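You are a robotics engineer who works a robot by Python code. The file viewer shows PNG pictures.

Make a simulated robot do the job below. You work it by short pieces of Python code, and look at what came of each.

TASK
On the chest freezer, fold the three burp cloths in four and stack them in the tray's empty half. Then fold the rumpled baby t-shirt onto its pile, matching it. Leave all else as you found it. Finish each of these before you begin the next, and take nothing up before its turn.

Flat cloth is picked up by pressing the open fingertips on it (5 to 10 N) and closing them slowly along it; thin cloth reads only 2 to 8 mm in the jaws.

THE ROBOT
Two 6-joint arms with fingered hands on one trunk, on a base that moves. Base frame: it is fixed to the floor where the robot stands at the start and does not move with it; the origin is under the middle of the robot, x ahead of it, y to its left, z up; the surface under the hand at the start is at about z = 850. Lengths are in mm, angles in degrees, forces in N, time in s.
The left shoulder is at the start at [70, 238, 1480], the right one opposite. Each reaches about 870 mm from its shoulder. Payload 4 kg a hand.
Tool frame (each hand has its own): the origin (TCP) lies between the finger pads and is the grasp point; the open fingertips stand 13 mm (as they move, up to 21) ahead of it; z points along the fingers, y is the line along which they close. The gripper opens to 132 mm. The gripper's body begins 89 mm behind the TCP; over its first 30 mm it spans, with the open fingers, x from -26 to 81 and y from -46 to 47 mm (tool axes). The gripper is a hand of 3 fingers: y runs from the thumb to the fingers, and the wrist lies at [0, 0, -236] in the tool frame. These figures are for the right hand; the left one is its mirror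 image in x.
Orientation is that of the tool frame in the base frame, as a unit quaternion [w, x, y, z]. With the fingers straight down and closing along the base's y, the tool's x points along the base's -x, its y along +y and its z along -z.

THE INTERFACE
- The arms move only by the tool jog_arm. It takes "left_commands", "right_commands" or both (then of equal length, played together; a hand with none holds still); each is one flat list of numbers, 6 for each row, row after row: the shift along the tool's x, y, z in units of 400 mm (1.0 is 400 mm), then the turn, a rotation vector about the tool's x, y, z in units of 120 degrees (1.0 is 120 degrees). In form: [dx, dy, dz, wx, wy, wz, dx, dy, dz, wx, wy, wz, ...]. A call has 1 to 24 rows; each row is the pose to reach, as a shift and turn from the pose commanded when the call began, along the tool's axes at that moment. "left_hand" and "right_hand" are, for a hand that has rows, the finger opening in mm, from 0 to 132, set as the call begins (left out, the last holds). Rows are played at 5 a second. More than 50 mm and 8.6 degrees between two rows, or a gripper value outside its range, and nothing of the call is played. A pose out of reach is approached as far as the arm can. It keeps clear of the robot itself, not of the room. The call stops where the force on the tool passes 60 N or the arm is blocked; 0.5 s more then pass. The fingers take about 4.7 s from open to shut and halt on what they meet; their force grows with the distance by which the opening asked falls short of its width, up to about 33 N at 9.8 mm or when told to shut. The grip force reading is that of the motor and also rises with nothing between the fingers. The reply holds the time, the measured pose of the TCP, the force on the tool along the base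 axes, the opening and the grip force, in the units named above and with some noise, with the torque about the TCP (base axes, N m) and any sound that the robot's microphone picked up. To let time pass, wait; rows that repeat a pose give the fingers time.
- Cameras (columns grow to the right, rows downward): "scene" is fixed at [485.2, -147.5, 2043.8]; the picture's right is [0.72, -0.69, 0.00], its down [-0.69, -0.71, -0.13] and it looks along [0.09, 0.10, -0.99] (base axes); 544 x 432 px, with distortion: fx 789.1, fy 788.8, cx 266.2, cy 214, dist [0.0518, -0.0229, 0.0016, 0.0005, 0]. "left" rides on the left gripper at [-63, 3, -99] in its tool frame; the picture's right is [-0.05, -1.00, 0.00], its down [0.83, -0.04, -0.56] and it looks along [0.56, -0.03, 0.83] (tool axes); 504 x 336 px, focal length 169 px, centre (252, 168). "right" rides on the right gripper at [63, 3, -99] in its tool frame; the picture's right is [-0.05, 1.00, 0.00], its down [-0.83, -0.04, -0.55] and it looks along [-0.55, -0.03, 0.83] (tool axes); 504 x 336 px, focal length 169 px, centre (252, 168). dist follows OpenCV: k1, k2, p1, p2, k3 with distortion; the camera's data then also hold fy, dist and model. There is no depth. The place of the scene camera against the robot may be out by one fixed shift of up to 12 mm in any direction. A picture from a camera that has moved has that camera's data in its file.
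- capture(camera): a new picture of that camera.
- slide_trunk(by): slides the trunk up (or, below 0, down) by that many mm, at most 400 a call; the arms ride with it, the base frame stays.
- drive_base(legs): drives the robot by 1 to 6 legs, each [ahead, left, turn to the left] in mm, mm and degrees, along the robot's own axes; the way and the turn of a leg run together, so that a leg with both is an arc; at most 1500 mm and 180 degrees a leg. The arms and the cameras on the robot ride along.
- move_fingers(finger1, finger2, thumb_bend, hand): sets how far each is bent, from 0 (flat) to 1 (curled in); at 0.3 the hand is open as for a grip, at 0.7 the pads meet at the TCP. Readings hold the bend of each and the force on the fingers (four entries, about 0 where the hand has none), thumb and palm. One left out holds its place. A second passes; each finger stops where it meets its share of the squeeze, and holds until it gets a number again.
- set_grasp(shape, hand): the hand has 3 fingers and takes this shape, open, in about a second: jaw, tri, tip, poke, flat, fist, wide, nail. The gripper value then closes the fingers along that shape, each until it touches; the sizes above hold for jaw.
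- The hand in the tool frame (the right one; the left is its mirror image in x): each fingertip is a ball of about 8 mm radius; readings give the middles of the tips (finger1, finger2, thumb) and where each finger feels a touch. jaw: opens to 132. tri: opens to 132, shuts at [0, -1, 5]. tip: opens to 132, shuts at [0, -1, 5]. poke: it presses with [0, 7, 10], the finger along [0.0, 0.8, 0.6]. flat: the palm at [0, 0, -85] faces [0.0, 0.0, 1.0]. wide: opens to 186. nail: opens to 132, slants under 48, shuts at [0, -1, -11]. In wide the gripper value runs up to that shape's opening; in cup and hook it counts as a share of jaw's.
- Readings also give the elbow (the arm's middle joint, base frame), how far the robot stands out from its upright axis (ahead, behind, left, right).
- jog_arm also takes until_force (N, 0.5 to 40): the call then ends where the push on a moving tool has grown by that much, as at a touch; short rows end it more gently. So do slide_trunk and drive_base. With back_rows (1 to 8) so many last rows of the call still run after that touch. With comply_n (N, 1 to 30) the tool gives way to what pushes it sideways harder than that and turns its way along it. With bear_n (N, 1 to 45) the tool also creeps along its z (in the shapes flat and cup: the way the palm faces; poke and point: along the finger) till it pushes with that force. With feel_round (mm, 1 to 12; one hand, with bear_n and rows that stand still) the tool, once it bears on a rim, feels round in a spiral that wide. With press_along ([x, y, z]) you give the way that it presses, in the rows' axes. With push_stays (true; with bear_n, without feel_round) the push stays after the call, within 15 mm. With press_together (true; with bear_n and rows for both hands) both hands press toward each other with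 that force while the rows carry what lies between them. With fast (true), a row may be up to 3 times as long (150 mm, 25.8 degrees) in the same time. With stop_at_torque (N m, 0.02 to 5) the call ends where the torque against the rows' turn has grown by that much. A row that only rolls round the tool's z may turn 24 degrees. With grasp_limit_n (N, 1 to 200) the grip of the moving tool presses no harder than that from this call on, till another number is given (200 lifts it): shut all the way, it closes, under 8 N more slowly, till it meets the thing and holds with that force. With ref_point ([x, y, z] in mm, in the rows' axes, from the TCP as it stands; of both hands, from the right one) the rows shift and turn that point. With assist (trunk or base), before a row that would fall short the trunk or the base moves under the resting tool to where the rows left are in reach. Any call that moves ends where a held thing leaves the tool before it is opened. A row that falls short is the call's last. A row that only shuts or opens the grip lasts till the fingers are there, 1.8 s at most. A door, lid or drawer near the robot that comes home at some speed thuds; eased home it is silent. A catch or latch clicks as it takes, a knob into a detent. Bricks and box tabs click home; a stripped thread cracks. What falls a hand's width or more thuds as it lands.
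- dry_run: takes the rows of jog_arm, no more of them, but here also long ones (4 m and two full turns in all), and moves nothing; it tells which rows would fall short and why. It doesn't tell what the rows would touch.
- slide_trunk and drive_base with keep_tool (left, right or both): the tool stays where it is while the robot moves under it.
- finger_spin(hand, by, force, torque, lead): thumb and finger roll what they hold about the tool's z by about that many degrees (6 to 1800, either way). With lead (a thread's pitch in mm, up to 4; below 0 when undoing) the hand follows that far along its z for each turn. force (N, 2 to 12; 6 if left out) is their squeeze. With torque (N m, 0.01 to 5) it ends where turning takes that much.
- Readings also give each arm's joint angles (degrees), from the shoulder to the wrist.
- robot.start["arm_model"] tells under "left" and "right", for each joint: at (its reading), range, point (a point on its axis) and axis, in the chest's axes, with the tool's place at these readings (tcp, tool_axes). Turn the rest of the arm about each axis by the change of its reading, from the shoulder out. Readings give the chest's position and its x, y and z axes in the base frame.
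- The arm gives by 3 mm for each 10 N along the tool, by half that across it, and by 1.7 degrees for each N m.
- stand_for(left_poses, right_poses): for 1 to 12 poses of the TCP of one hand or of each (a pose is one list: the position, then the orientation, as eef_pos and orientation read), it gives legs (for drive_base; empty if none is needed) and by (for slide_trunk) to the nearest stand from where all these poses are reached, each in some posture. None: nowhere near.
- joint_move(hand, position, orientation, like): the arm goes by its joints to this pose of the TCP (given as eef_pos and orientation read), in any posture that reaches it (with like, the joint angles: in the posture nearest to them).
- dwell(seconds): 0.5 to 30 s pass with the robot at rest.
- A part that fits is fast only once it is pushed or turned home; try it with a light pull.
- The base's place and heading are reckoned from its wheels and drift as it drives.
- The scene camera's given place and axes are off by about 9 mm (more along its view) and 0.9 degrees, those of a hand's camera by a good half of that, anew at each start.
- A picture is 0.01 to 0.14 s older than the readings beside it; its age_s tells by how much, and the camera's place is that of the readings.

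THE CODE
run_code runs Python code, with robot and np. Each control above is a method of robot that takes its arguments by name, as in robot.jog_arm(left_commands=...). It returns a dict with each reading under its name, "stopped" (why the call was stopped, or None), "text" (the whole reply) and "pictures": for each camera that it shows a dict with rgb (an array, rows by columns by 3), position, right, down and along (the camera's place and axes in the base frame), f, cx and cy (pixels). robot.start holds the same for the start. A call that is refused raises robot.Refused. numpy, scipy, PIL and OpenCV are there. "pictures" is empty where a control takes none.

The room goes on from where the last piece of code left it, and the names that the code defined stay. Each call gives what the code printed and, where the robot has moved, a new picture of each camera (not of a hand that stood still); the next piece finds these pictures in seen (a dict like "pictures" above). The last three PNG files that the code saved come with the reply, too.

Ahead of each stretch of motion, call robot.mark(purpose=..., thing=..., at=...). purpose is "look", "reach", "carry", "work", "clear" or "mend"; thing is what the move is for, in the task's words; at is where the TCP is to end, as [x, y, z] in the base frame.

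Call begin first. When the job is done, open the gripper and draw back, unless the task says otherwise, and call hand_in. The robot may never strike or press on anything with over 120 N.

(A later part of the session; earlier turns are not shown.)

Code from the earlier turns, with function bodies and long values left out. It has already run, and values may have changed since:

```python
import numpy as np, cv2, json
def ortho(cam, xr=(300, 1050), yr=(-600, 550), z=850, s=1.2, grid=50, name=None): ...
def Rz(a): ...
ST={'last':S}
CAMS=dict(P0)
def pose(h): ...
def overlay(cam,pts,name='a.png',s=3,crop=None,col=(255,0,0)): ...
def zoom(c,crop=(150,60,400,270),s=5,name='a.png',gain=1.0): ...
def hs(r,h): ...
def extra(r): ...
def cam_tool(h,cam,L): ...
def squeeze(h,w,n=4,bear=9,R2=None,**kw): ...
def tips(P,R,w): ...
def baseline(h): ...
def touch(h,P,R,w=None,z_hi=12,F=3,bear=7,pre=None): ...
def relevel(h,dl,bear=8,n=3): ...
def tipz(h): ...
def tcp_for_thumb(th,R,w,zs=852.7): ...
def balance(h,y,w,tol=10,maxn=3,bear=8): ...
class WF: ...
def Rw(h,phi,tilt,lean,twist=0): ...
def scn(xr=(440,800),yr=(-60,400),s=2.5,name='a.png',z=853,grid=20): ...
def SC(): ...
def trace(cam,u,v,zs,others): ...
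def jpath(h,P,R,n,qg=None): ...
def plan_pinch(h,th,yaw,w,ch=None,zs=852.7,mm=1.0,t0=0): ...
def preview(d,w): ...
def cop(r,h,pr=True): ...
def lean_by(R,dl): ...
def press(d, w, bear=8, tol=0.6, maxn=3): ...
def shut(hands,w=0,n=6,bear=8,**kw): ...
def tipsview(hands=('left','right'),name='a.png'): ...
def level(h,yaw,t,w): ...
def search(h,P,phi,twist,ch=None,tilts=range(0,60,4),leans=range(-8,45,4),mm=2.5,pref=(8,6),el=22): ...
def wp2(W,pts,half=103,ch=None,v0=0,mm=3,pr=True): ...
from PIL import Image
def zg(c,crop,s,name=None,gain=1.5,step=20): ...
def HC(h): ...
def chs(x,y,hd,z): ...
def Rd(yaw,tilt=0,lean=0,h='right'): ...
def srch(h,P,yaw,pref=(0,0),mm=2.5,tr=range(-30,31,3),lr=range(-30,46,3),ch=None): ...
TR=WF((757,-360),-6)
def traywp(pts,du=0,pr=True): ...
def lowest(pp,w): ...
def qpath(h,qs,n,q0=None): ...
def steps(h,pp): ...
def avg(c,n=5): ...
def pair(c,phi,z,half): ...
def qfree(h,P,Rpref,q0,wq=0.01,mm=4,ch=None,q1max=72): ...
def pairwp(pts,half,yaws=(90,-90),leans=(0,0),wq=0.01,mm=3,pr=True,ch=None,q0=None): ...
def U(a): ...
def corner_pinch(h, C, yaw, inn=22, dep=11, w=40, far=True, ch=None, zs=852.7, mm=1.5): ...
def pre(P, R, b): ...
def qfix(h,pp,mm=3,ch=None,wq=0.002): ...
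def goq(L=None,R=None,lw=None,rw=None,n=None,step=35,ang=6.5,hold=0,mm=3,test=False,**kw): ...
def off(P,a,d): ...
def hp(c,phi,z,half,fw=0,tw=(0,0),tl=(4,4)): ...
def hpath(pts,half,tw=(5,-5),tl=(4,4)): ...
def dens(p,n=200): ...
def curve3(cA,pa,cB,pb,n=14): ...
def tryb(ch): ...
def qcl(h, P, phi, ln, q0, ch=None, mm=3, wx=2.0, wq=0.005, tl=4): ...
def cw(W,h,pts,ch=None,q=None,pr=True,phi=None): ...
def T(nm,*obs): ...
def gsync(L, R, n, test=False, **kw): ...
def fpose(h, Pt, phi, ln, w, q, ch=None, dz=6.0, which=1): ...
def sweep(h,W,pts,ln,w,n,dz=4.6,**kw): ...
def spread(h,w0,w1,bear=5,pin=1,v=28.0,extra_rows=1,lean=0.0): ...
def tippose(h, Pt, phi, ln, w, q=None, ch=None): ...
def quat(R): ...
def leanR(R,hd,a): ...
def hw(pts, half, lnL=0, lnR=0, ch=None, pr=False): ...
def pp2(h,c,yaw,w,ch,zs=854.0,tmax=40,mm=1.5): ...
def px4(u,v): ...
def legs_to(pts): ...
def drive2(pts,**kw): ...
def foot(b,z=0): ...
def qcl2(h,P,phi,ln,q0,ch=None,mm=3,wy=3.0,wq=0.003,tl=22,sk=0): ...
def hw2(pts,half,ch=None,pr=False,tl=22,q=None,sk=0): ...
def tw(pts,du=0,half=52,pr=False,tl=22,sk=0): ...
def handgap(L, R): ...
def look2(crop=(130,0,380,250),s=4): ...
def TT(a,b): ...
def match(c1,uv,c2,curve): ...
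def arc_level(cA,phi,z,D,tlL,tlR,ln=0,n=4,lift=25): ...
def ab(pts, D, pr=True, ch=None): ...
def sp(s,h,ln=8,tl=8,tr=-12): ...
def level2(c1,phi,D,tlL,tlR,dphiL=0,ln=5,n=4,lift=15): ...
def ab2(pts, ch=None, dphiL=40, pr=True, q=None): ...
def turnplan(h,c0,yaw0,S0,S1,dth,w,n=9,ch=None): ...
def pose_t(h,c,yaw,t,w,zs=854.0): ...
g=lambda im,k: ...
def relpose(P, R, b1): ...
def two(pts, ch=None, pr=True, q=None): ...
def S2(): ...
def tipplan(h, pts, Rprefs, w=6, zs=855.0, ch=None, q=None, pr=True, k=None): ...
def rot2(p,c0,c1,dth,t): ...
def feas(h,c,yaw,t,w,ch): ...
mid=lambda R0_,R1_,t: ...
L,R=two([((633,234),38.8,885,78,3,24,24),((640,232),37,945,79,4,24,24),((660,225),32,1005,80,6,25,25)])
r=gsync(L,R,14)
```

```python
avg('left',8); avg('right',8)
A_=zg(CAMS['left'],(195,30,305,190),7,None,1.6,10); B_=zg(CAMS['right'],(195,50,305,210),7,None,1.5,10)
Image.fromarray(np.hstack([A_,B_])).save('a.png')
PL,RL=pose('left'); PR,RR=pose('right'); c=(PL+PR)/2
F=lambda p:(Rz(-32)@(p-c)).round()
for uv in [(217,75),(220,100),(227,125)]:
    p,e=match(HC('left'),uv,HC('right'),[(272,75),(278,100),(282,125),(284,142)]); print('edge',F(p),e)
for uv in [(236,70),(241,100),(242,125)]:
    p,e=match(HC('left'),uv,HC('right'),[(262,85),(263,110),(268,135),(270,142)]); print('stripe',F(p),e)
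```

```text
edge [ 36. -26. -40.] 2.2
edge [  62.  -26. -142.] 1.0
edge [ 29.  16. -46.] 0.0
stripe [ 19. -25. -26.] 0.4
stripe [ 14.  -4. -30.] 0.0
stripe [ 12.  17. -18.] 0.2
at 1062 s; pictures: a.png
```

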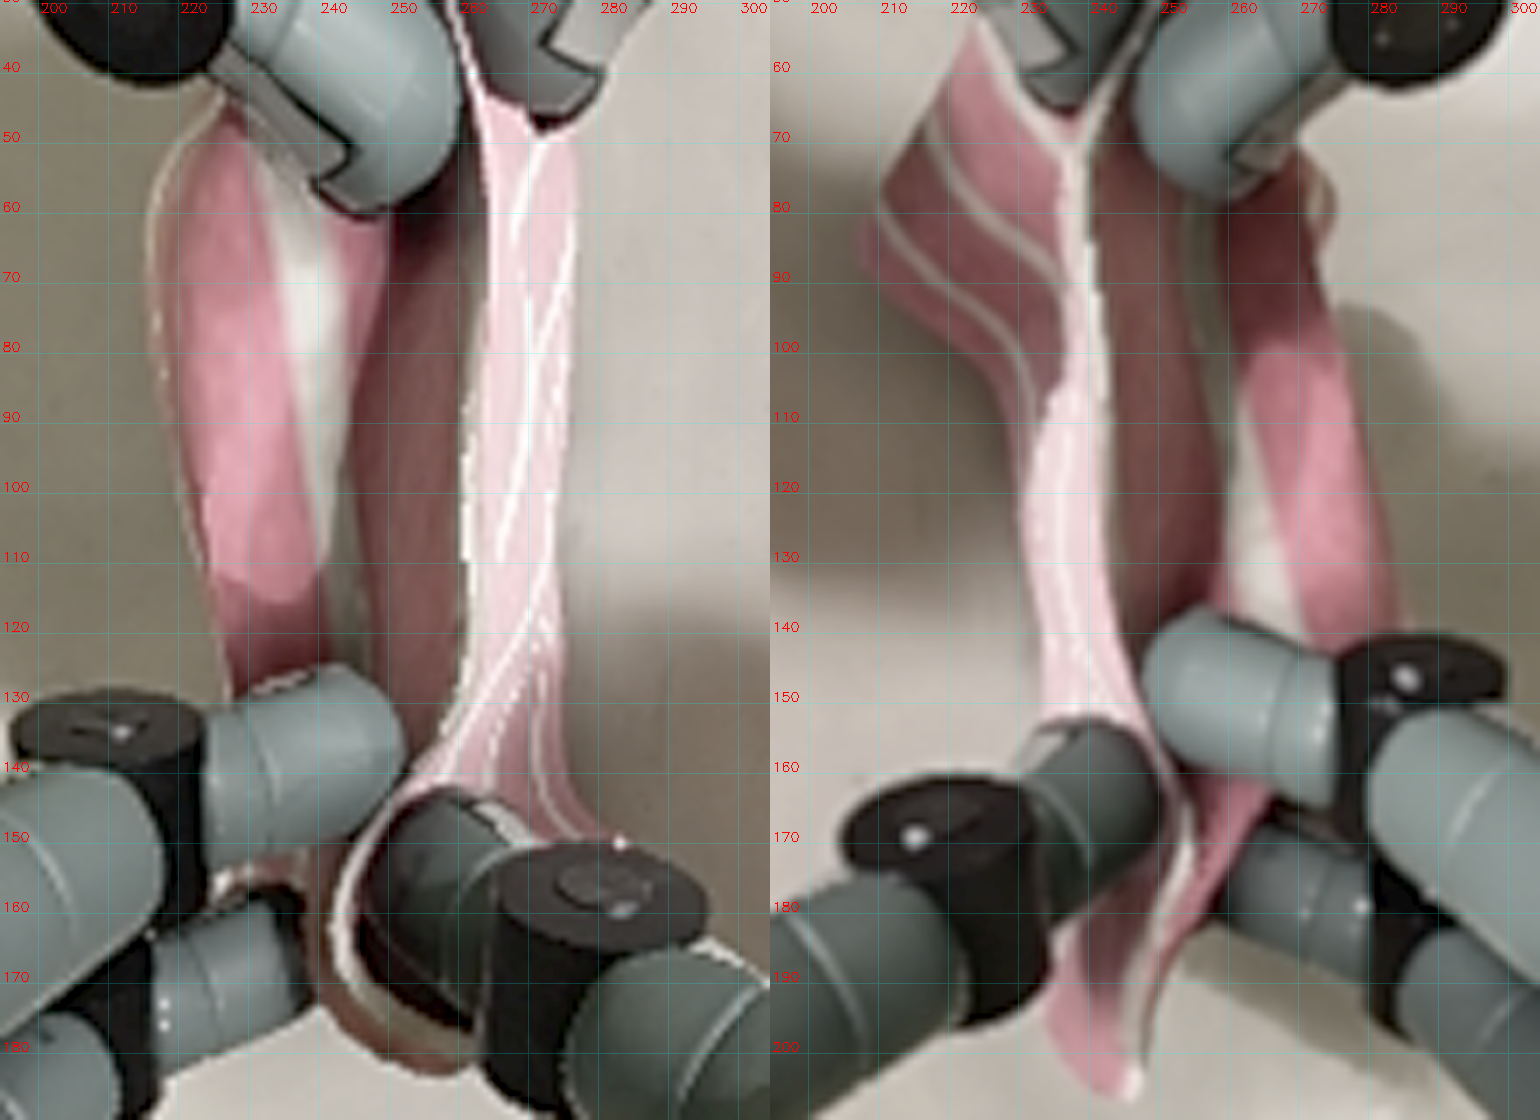

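```python
b=ST['last']['robot x, y, heading']; c=np.array([b[0],b[1],0])+Rz(b[2])@np.array([645,0,0])
L,R=hw2([(c,b[2],1045,9)],40.2,None,True,tl=25,sk=10); print(handgap(L[0],R[0]))
r=gsync(L,R,7); hs(r,'left'); hs(r,'right')
look2((100,0,420,300),3)
avg('scene',4); Image.fromarray(zg(CAMS['scene'],(110,0,330,130),7,None,1.3,10)).save('b.png')
```

```text
l [ 674.  253. 1045.] 0.0 [46, -12, 0, 68, 16, -102, 0] z [ 0.14 -0.42 -0.9 ] y [ 0.96 -0.17  0.23]
r [ 708.  180. 1045.] 0.0 [46, -12, 0, 68, 15, -102, 0] z [ 0.14  0.42 -0.9 ] y [0.96 0.17 0.23]
2.872859112259175
dist [80, 80, 80, 80, 80, 80, 80] (np.float64(10.5), np.float64(3.4)) (np.float64(9.6), np.float64(1.6)) low 986 987
NOTE ["left joints allow a turn about the tool's z of: [170.0, -170.0]", "right joints allow a turn about the tool's z of: [170.0, -170.0]"]
t 1064.0 stopped None
  left [673.8, 252.5, 1045.9] F [0.6, -1.3, 0.5] w 2.5 gf 6.6 q [45.3, -12.7, 0.0, 69.5, 14.9, -102.6, 0.0]
  right [707.5, 179.8, 1045.2] F [-0.7, 1.9, -0.9] w 8.7 gf 15.0 q [45.0, -12.0, 0.0, 70.1, 15.5, -102.9, 0.5]
left [673.8, 252.5, 1045.9] F [0.6, -1.3, 0.5] w 2.5 gf 6.6 ff [0.0, 0.1, 0.0, 0.0, 0.0, 0.1] tips [[-12.1, 9.2, 5.4], [12.2, 13.0, 4.0], [-0.6, -4.6, 3.8]] touch None
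right [707.5, 179.8, 1045.2] F [-0.7, 1.9, -0.9] w 8.7 gf 15.0 ff [0.1, 0.0, 0.0, 0.0, 0.0, 0.1] tips [[11.9, 8.3, 4.4], [-11.9, 11.3, 3.0], [-0.7, -5.1, 0.6]] touch None
at 1065 s; pictures: scene, right, left, a.png, b.png
```

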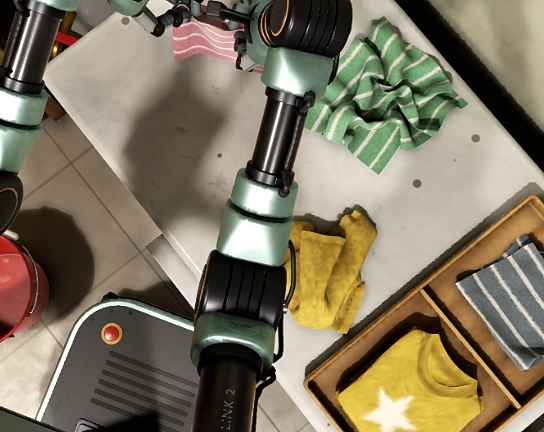

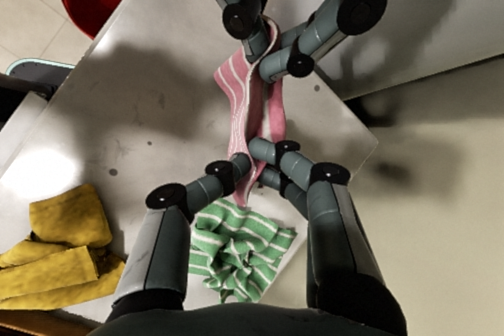

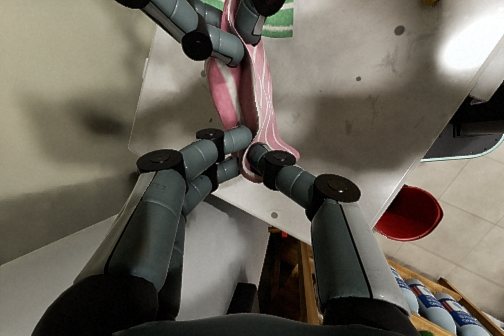

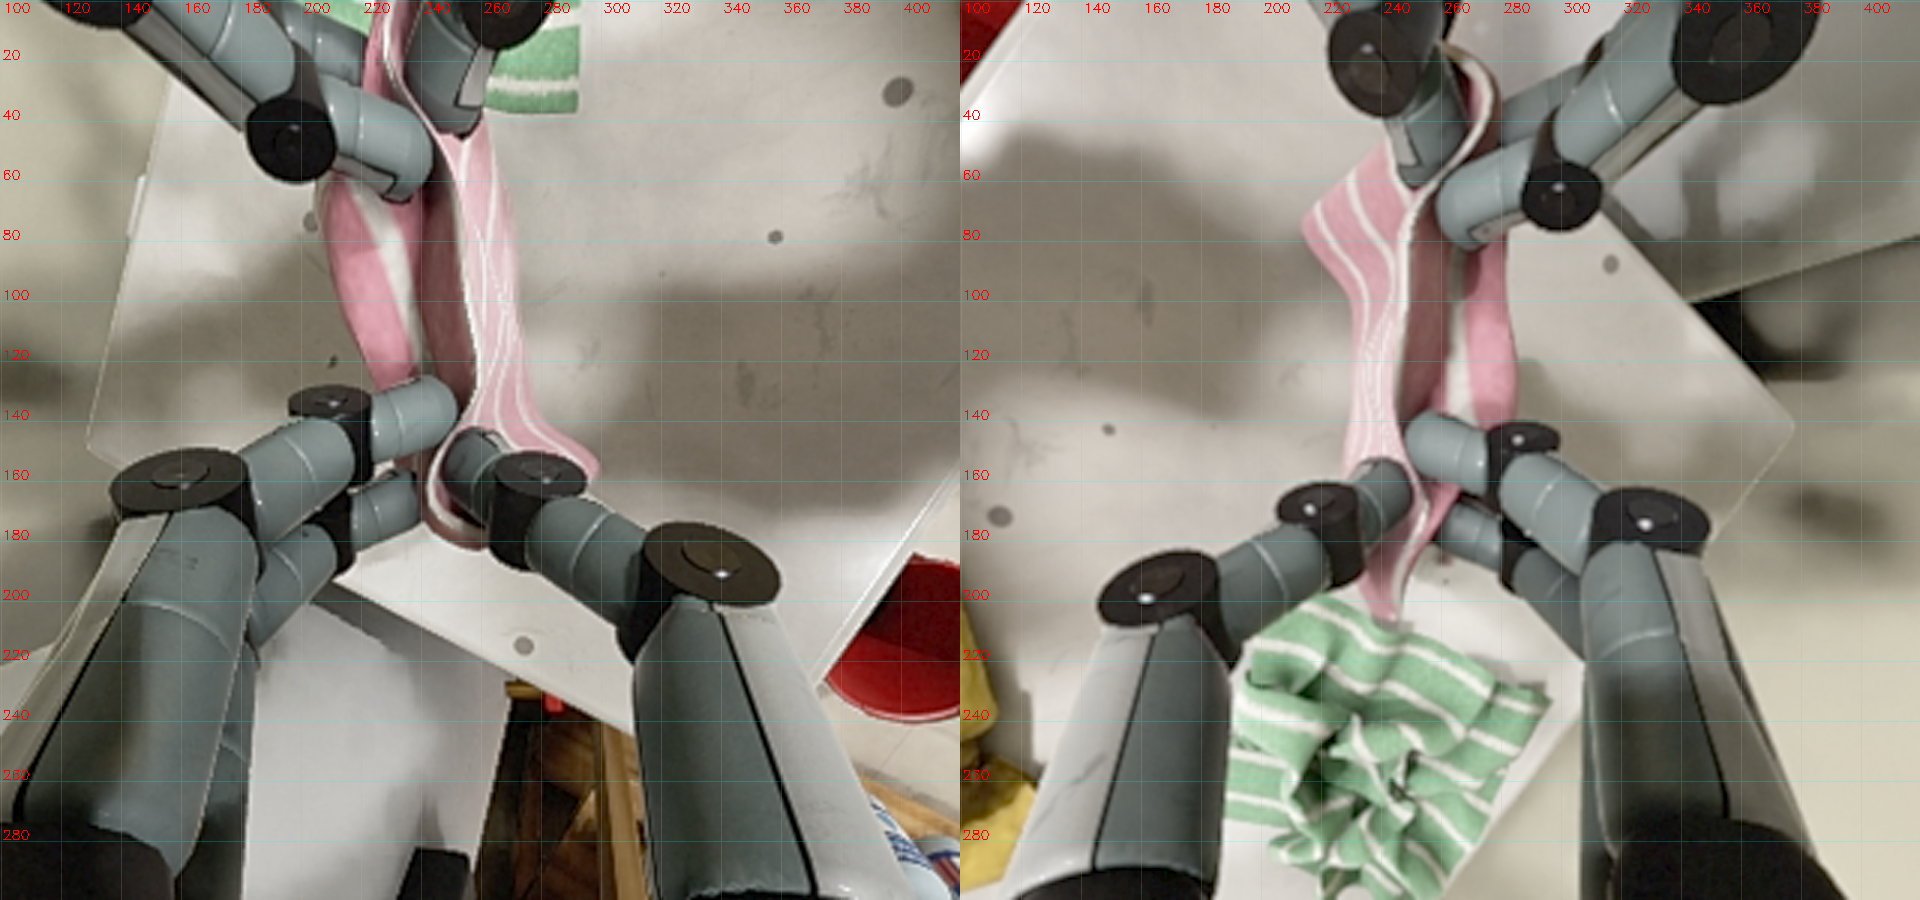

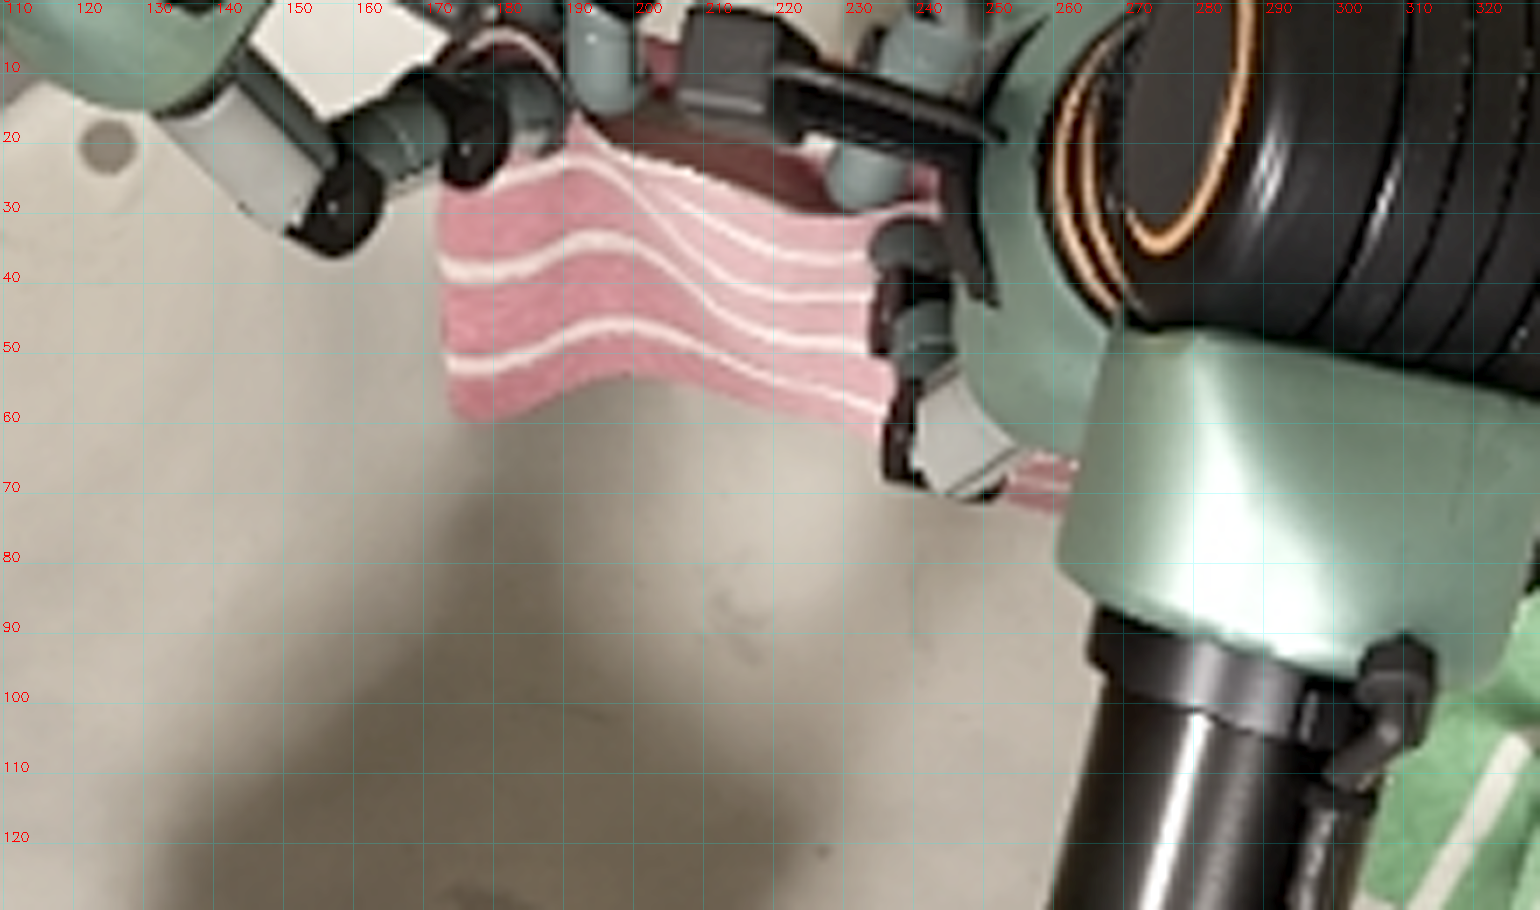

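```python
robot.mark(purpose='carry',thing='pink burp cloth',at=[692.,-350.,1045.])
r=drive2([(80,-172,10),(52,-282,-6)])
hs(r,'left');hs(r,'right')
avg('left',4); avg('right',4)
Image.fromarray(np.hstack([g(ortho(HC(h),xr=(630,890),yr=(-500,-240),s=3.5,grid=20,z=866),1.4) for h in('left','right')])).save('a.png')
```

```text
t 1068.3 stopped None
  left [700.2, -305.8, 1045.4] F [-0.3, -1.3, 0.7] w 2.3 gf 6.7 q [45.4, -12.7, 0.0, 69.3, 14.7, -102.6, -0.4]
  right [692.4, -385.5, 1045.1] F [0.5, 2.2, -1.1] w 8.6 gf 14.8 q [44.8, -12.1, 0.0, 70.4, 15.1, -102.8, 0.4]
[49.7, -282.9, -5.2] [56.5, -283.9, 1350.7] []
left [700.2, -305.8, 1045.4] F [-0.3, -1.3, 0.7] w 2.3 gf 6.7 ff [0.0, 0.0, 0.1, 0.0, 0.0, 0.0] tips [[-12.0, 8.7, 6.6], [12.0, 13.7, 4.0], [-0.4, -5.1, 2.9]] touch None
right [692.4, -385.5, 1045.1] F [0.5, 2.2, -1.1] w 8.6 gf 14.8 ff [0.0, 0.0, 0.0, 0.0, 0.0, 0.1] tips [[11.9, 8.3, 4.4], [-11.9, 11.3, 3.0], [-0.7, -5.1, 0.6]] touch None
at 1069 s; pictures: scene, right, left, a.png
```

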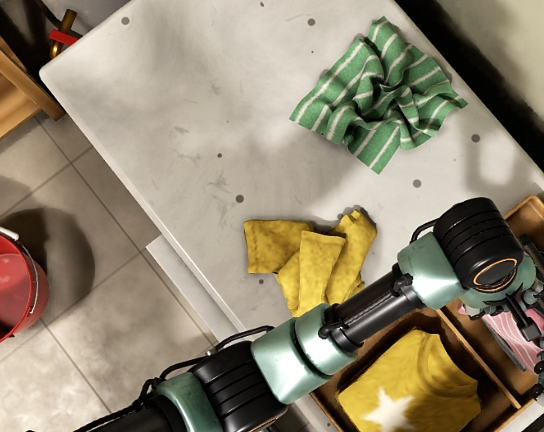

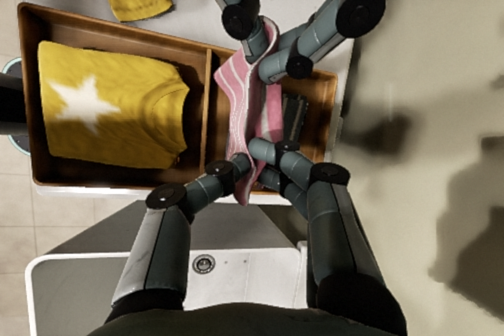

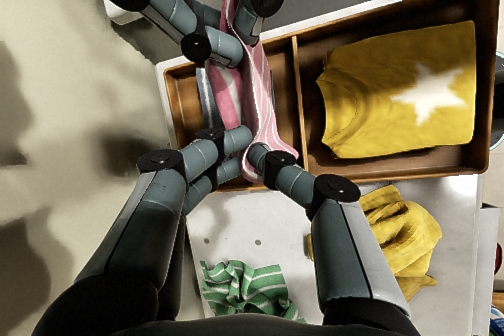

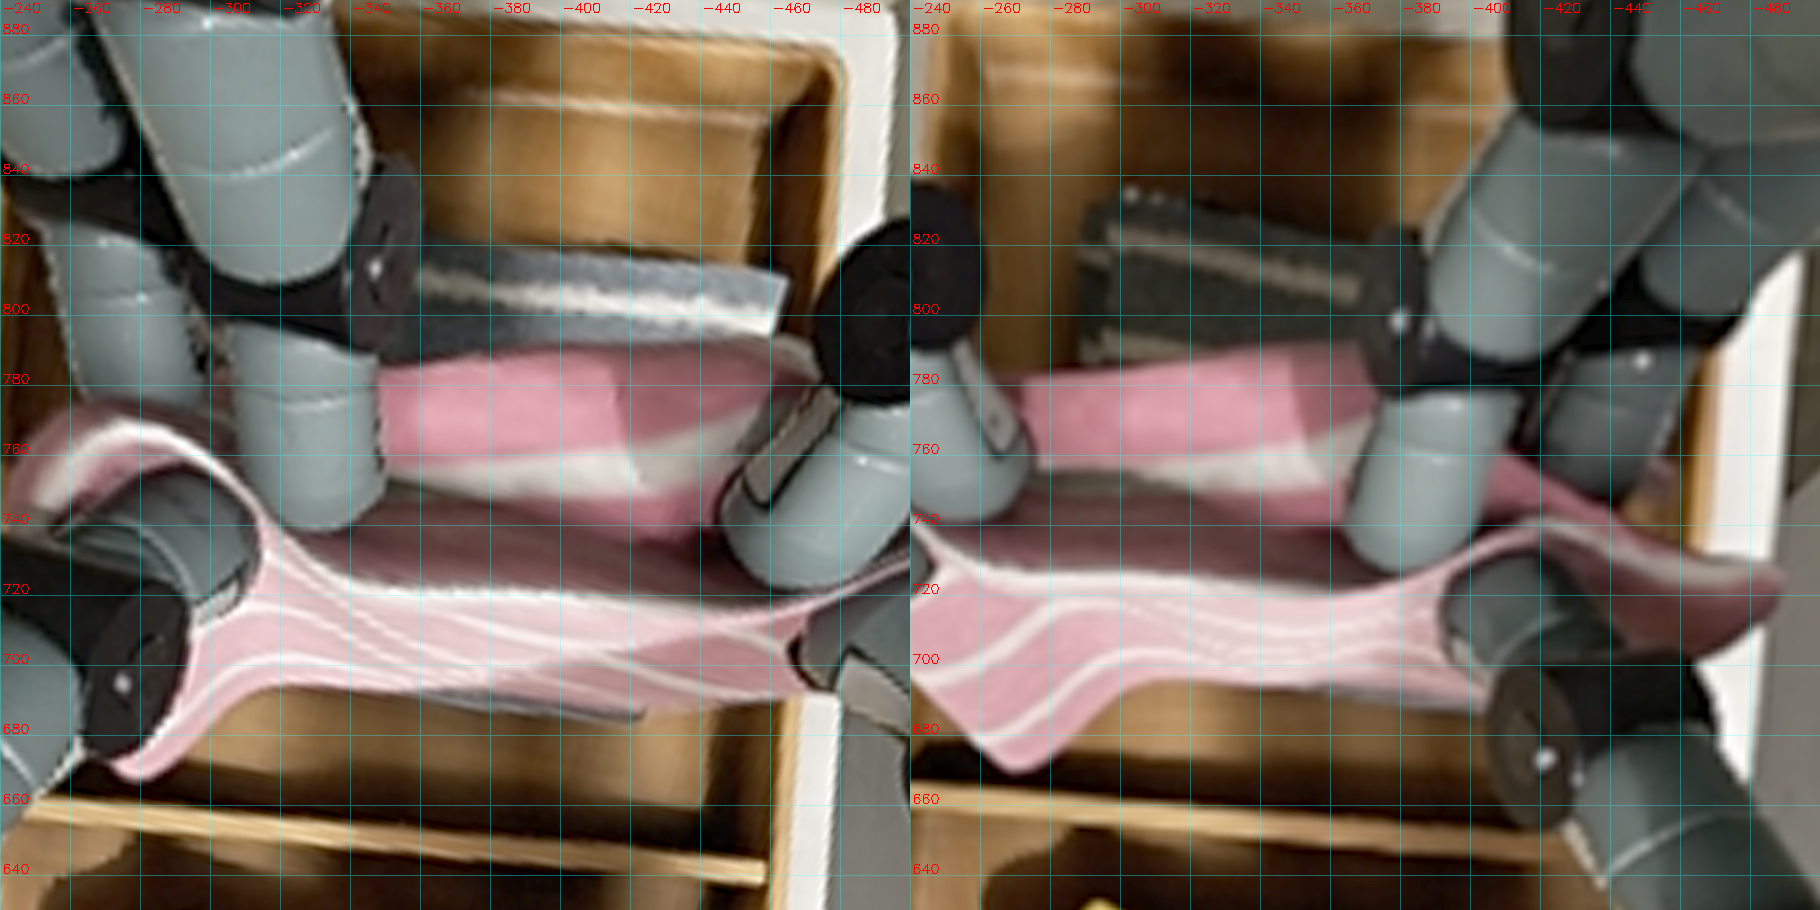

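```python
robot.mark(purpose='carry',thing='pink burp cloth',at=[float(x) for x in TR.p(-40,4,895)])
L,R=tw([(20,1020,18),(80,990,27)],du=4,half=40.2,tl=26,sk=3,pr=True); print([handgap(a,b) for a,b in zip(L,R)])
```

```text
l [ 782. -318. 1020.] 0.0 [57, -10, 0, 41, 19, -78, -1] z [ 0.28 -0.44 -0.85] y [ 0.94 -0.05  0.34]
r [ 773. -398. 1020.] 0.0 [55, -9, 0, 45, 19, -80, 0] z [ 0.28  0.44 -0.85] y [0.94 0.05 0.33]
l [ 841. -324.  990.] 0.1 [58, -10, 0, 28, 19, -51, -11] z [ 0.54 -0.4  -0.74] y [ 0.8  -0.04  0.6 ]
r [ 833. -404.  990.] 0.1 [59, -9, 0, 28, 20, -54, -10] z [ 0.5   0.41 -0.76] y [0.82 0.04 0.57]
[np.float64(10.376406331314959), np.float64(5.787030471386327)]
at 1069 s; pictures: none, as the robot has not moved
```

```python
r=gsync(L,R,11)
hs(r,'left');hs(r,'right')
look2((100,0,420,300),3)
```

```text
dist [80, 80, 80, 80, 80, 80, 80, 80, 80, 80, 80] (np.float64(17.2), np.float64(4.3)) (np.float64(17.2), np.float64(3.7)) low 973 973
NOTE ["left joints allow a turn about the tool's z of: [160.0, -180.0]", "right joints allow a turn about the tool's z of: [180.0, -160.0]"]
t 1073.4 stopped None
  left [840.9, -324.2, 990.0] F [0.1, -1.4, 0.6] w 0.2 gf 7.0 q [56.5, -10.5, 0.0, 32.5, 17.8, -53.6, -10.4]
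  right [833.4, -404.4, 989.7] F [0.1, 2.5, -0.6] w 8.4 gf 15.0 q [56.8, -8.9, 0.0, 32.7, 19.0, -55.6, -9.1]
left [840.9, -324.2, 990.0] F [0.1, -1.4, 0.6] w 0.2 gf 7.0 ff [0.1, 0.0, 0.1, 0.0, 0.0, 0.0] tips [[-12.0, 8.7, 6.6], [12.1, 13.9, 5.1], [0.2, -4.4, 2.8]] touch None
right [833.4, -404.4, 989.7] F [0.1, 2.5, -0.6] w 8.4 gf 15.0 ff [0.1, 0.0, 0.0, 0.0, 0.1, 0.1] tips [[11.9, 8.3, 4.4], [-11.9, 11.3, 3.0], [-0.7, -5.1, 0.6]] touch None
at 1074 s; pictures: scene, right, left, a.png
```

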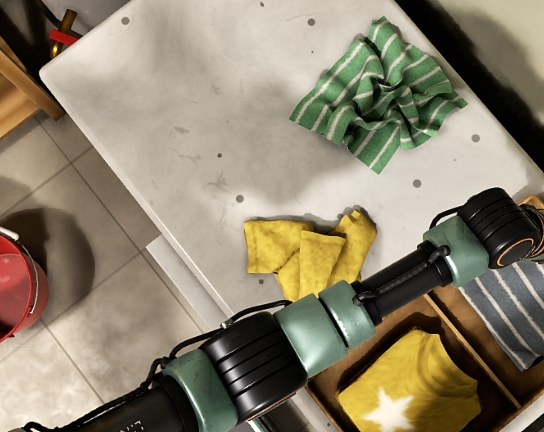

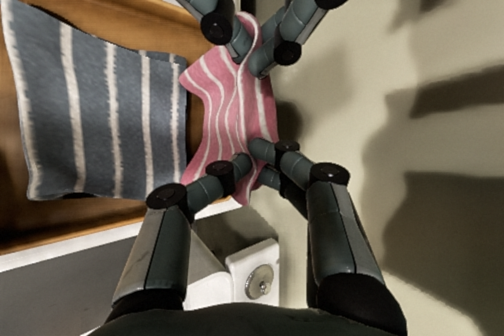

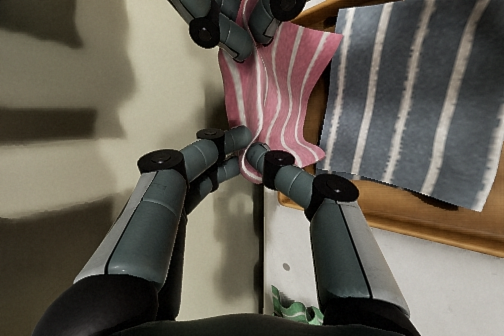

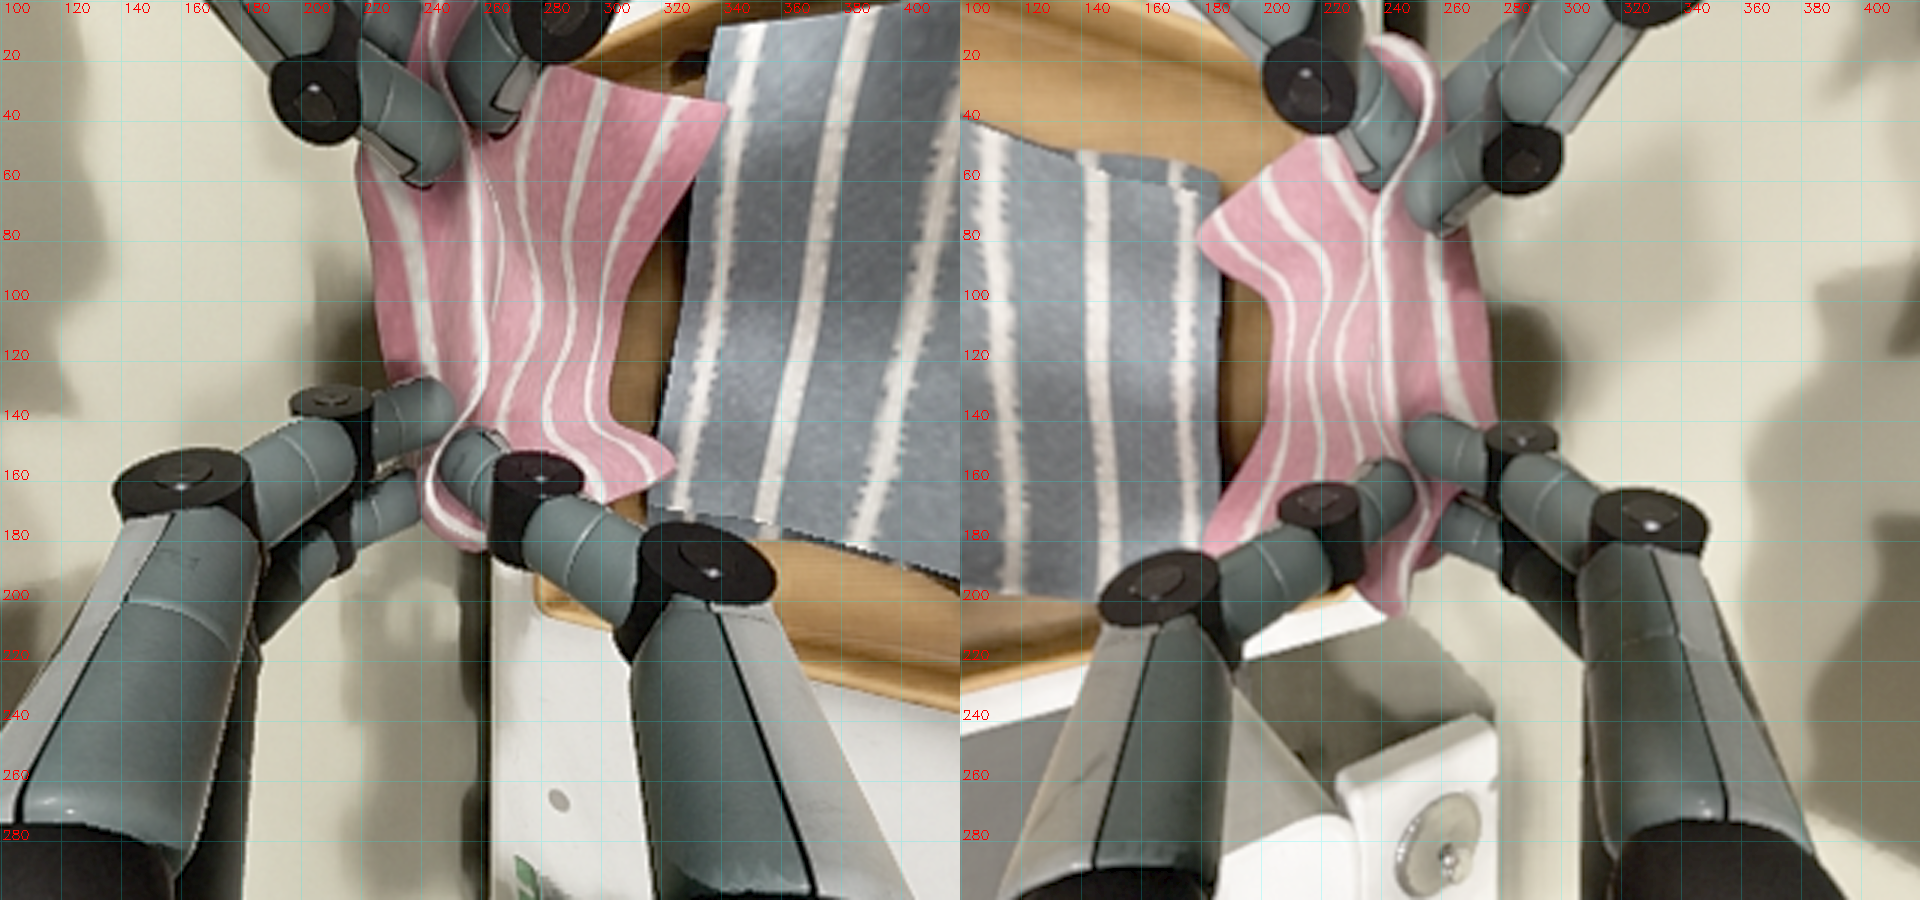

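```python
print('left corner',TT((325,156),(178,79)))
cv_=[(178,79),(190,92),(202,98),(204,120),(201,145),(192,162),(180,185),(172,200)]
for uv in [(306,140),(303,120),(308,98),(322,72),(342,34)]:
    p,e=match(HC('left'),uv,HC('right'),cv_); print(uv,TR.inv(p).round(),e)
print('blue far-left',TT((317,169),(186,65)))
```

```text
left corner (array([ 66.,  57., 845.]), array([1.4, 1.4]))
(306, 140) [ 86.  36. 863.] 0.1
(303, 120) [101.   8. 835.] 0.1
(308, 98) [ 46.   7. 983.] 0.0
(322, 72) [ 79. -55. 830.] 0.2
(342, 34) [ 54. -84. 852.] 0.0
blue far-left (array([ 77.,  77., 842.]), array([2.2, 2.2]))
at 1074 s; pictures: none, as the robot has not moved
```

```python
L,R=tw([(85,986,27),(70,976,25),(42,967,22)],du=4,half=40.2,tl=27,sk=8,pr=True); print([round(handgap(a,b),1) for a,b in zip(L,R)])
r=gsync(L,R,11)
hs(r,'left');hs(r,'right')
look2((100,0,420,300),3)
```

```text
l [ 846. -325.  986.] 0.1 [57, -10, 0, 28, 20, -48, -17] z [ 0.57 -0.4  -0.72] y [ 0.75 -0.1   0.65]
r [ 838. -405.  986.] 0.1 [58, -9, 0, 28, 21, -51, -16] z [ 0.53  0.42 -0.74] y [0.78 0.11 0.62]
l [ 831. -323.  976.] 0.1 [57, -10, 0, 28, 20, -52, -16] z [ 0.5  -0.42 -0.76] y [ 0.8  -0.11  0.59]
r [ 823. -403.  976.] 0.1 [58, -8, 0, 28, 22, -55, -16] z [ 0.47  0.43 -0.77] y [0.82 0.11 0.56]
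l [ 803. -320.  967.] 0.0 [58, -9, 0, 28, 22, -61, -14] z [ 0.38 -0.44 -0.81] y [ 0.87 -0.12  0.47]
r [ 795. -400.  967.] 0.0 [58, -8, 0, 28, 23, -63, -13] z [ 0.34  0.45 -0.82] y [0.89 0.12 0.44]
[np.float64(4.9), np.float64(6.5), np.float64(11.3)]
dist [80, 80, 80, 80, 80, 80, 80, 80, 80, 80, 80] (np.float64(7.1), np.float64(2.9)) (np.float64(7.1), np.float64(2.9)) low 951 951
NOTE ["left joints allow a turn about the tool's z of: [150.0, -180.0]", "right joints allow a turn about the tool's z of: [180.0, -160.0]"]
t 1076.4 stopped None
  left [803.6, -320.8, 967.0] F [0.4, -1.6, 0.5] w 0.0 gf 6.9 q [55.7, -9.5, 0.0, 32.8, 20.9, -63.2, -13.1]
  right [794.7, -400.5, 967.5] F [0.7, 2.1, -1.0] w 8.4 gf 15.0 q [56.3, -7.9, 0.0, 32.5, 22.0, -65.5, -12.1]
left [803.6, -320.8, 967.0] F [0.4, -1.6, 0.5] w 0.0 gf 6.9 ff [0.0, 0.1, 0.1, 0.0, 0.1, 0.0] tips [[-12.0, 8.7, 6.6], [12.1, 13.9, 5.1], [0.2, -4.4, 2.8]] touch None
right [794.7, -400.5, 967.5] F [0.7, 2.1, -1.0] w 8.4 gf 15.0 ff [0.0, 0.0, 0.1, 0.0, 0.1, 0.0] tips [[11.9, 8.3, 4.4], [-11.9, 11.3, 3.0], [-0.7, -5.1, 0.6]] touch None
at 1077 s; pictures: scene, right, left, a.png
```

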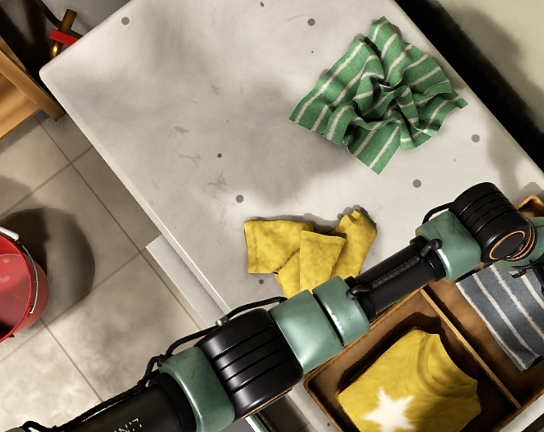

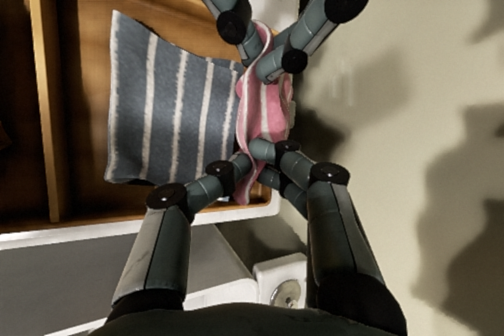

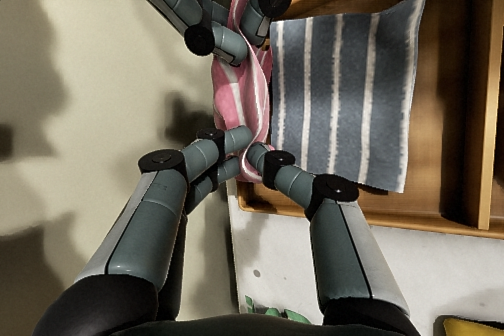

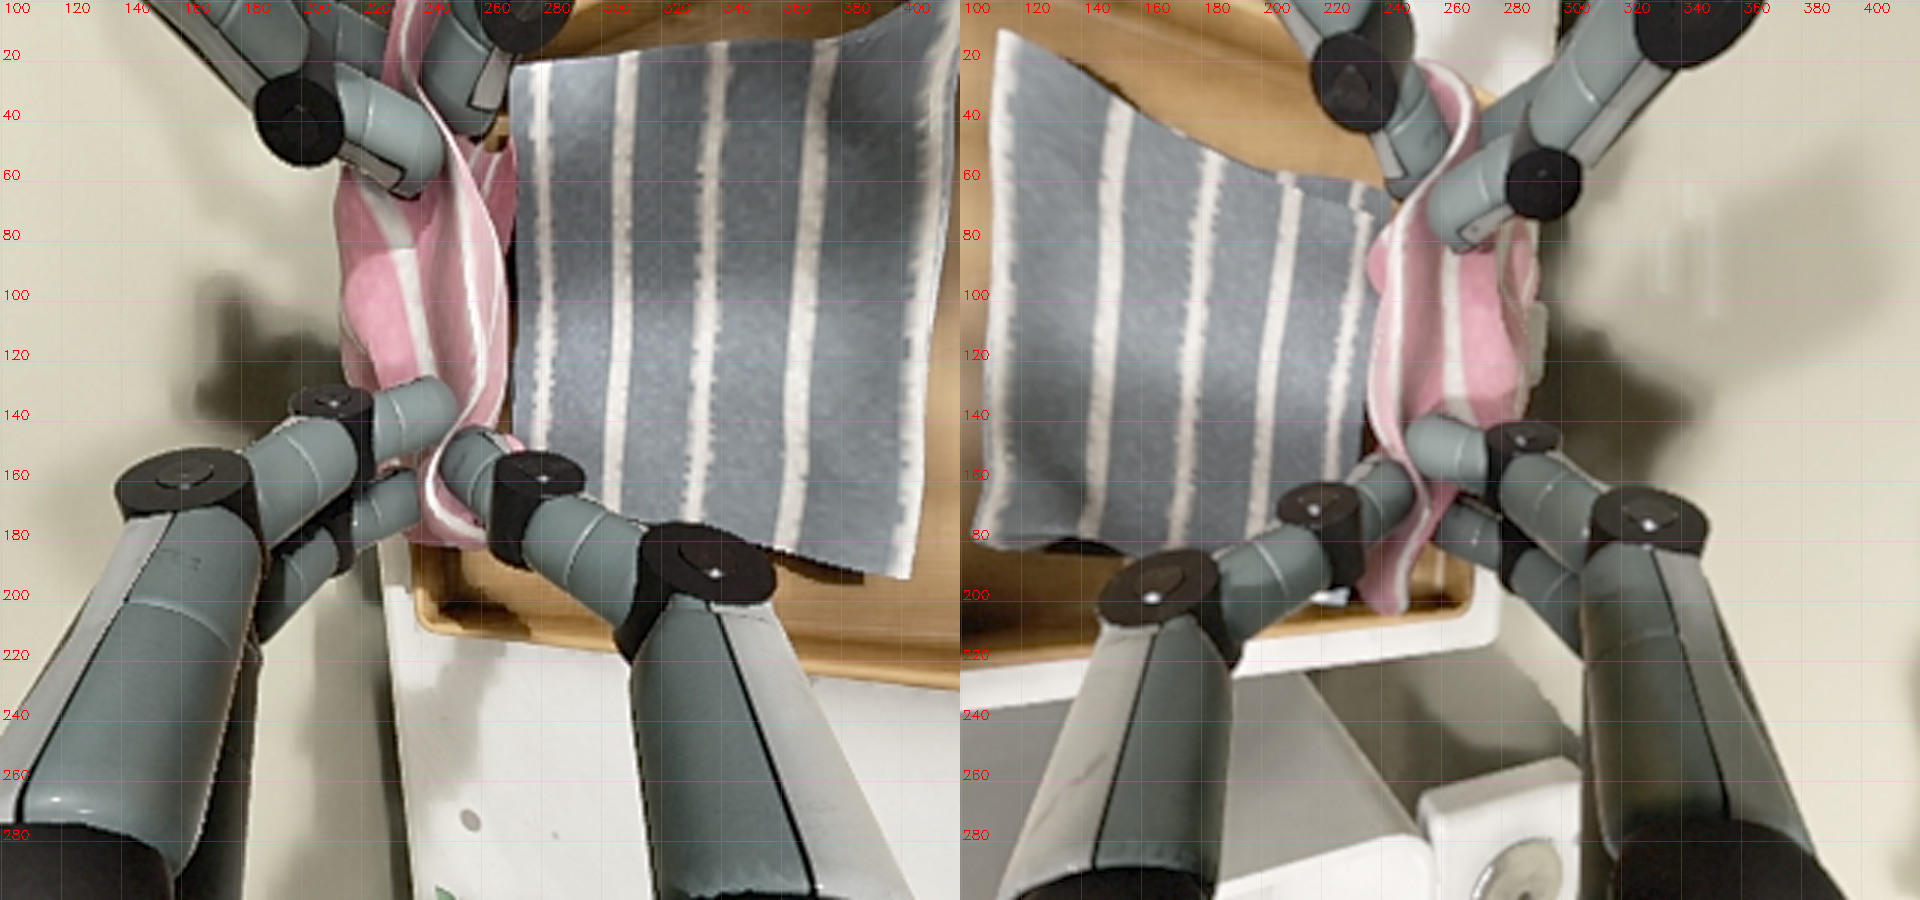

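```python
L,R=tw([(20,956,21),(-4,936,21)],du=4,half=40.2,tl=26,sk=5,pr=False); print([round(handgap(a,b),1) for a,b in zip(L,R)])
r=gsync(L,R,9)
hs(r,'left');hs(r,'right')
look2((100,0,420,300),3)
```

```text
[np.float64(9.5), np.float64(9.5)]
dist [80, 80, 80, 80, 80, 80, 80, 80, 80] (np.float64(7.6), np.float64(1.8)) (np.float64(7.6), np.float64(1.2)) low 920 920
NOTE ["left joints allow a turn about the tool's z of: [160.0, -180.0]", "right joints allow a turn about the tool's z of: [180.0, -160.0]"]
t 1079.5 stopped None
  left [757.6, -315.4, 936.1] F [0.2, -1.3, 0.6] w 0.0 gf 6.9 q [44.8, -10.5, 0.0, 48.1, 17.5, -71.3, -7.2]
  right [749.2, -395.6, 936.0] F [0.7, 2.1, -0.6] w 8.4 gf 14.9 q [43.2, -9.1, 0.0, 51.1, 18.4, -72.3, -6.7]
left [757.6, -315.4, 936.1] F [0.2, -1.3, 0.6] w 0.0 gf 6.9 ff [0.1, 0.0, 0.1, 0.0, 0.0, 0.0] tips [[-12.0, 8.7, 6.6], [12.1, 13.9, 5.1], [0.2, -4.4, 2.8]] touch None
right [749.2, -395.6, 936.0] F [0.7, 2.1, -0.6] w 8.4 gf 14.9 ff [0.0, 0.1, 0.0, 0.0, 0.0, 0.0] tips [[11.9, 8.3, 4.4], [-11.9, 11.3, 3.0], [-0.7, -5.1, 0.6]] touch None
at 1080 s; pictures: scene, right, left, a.png
```

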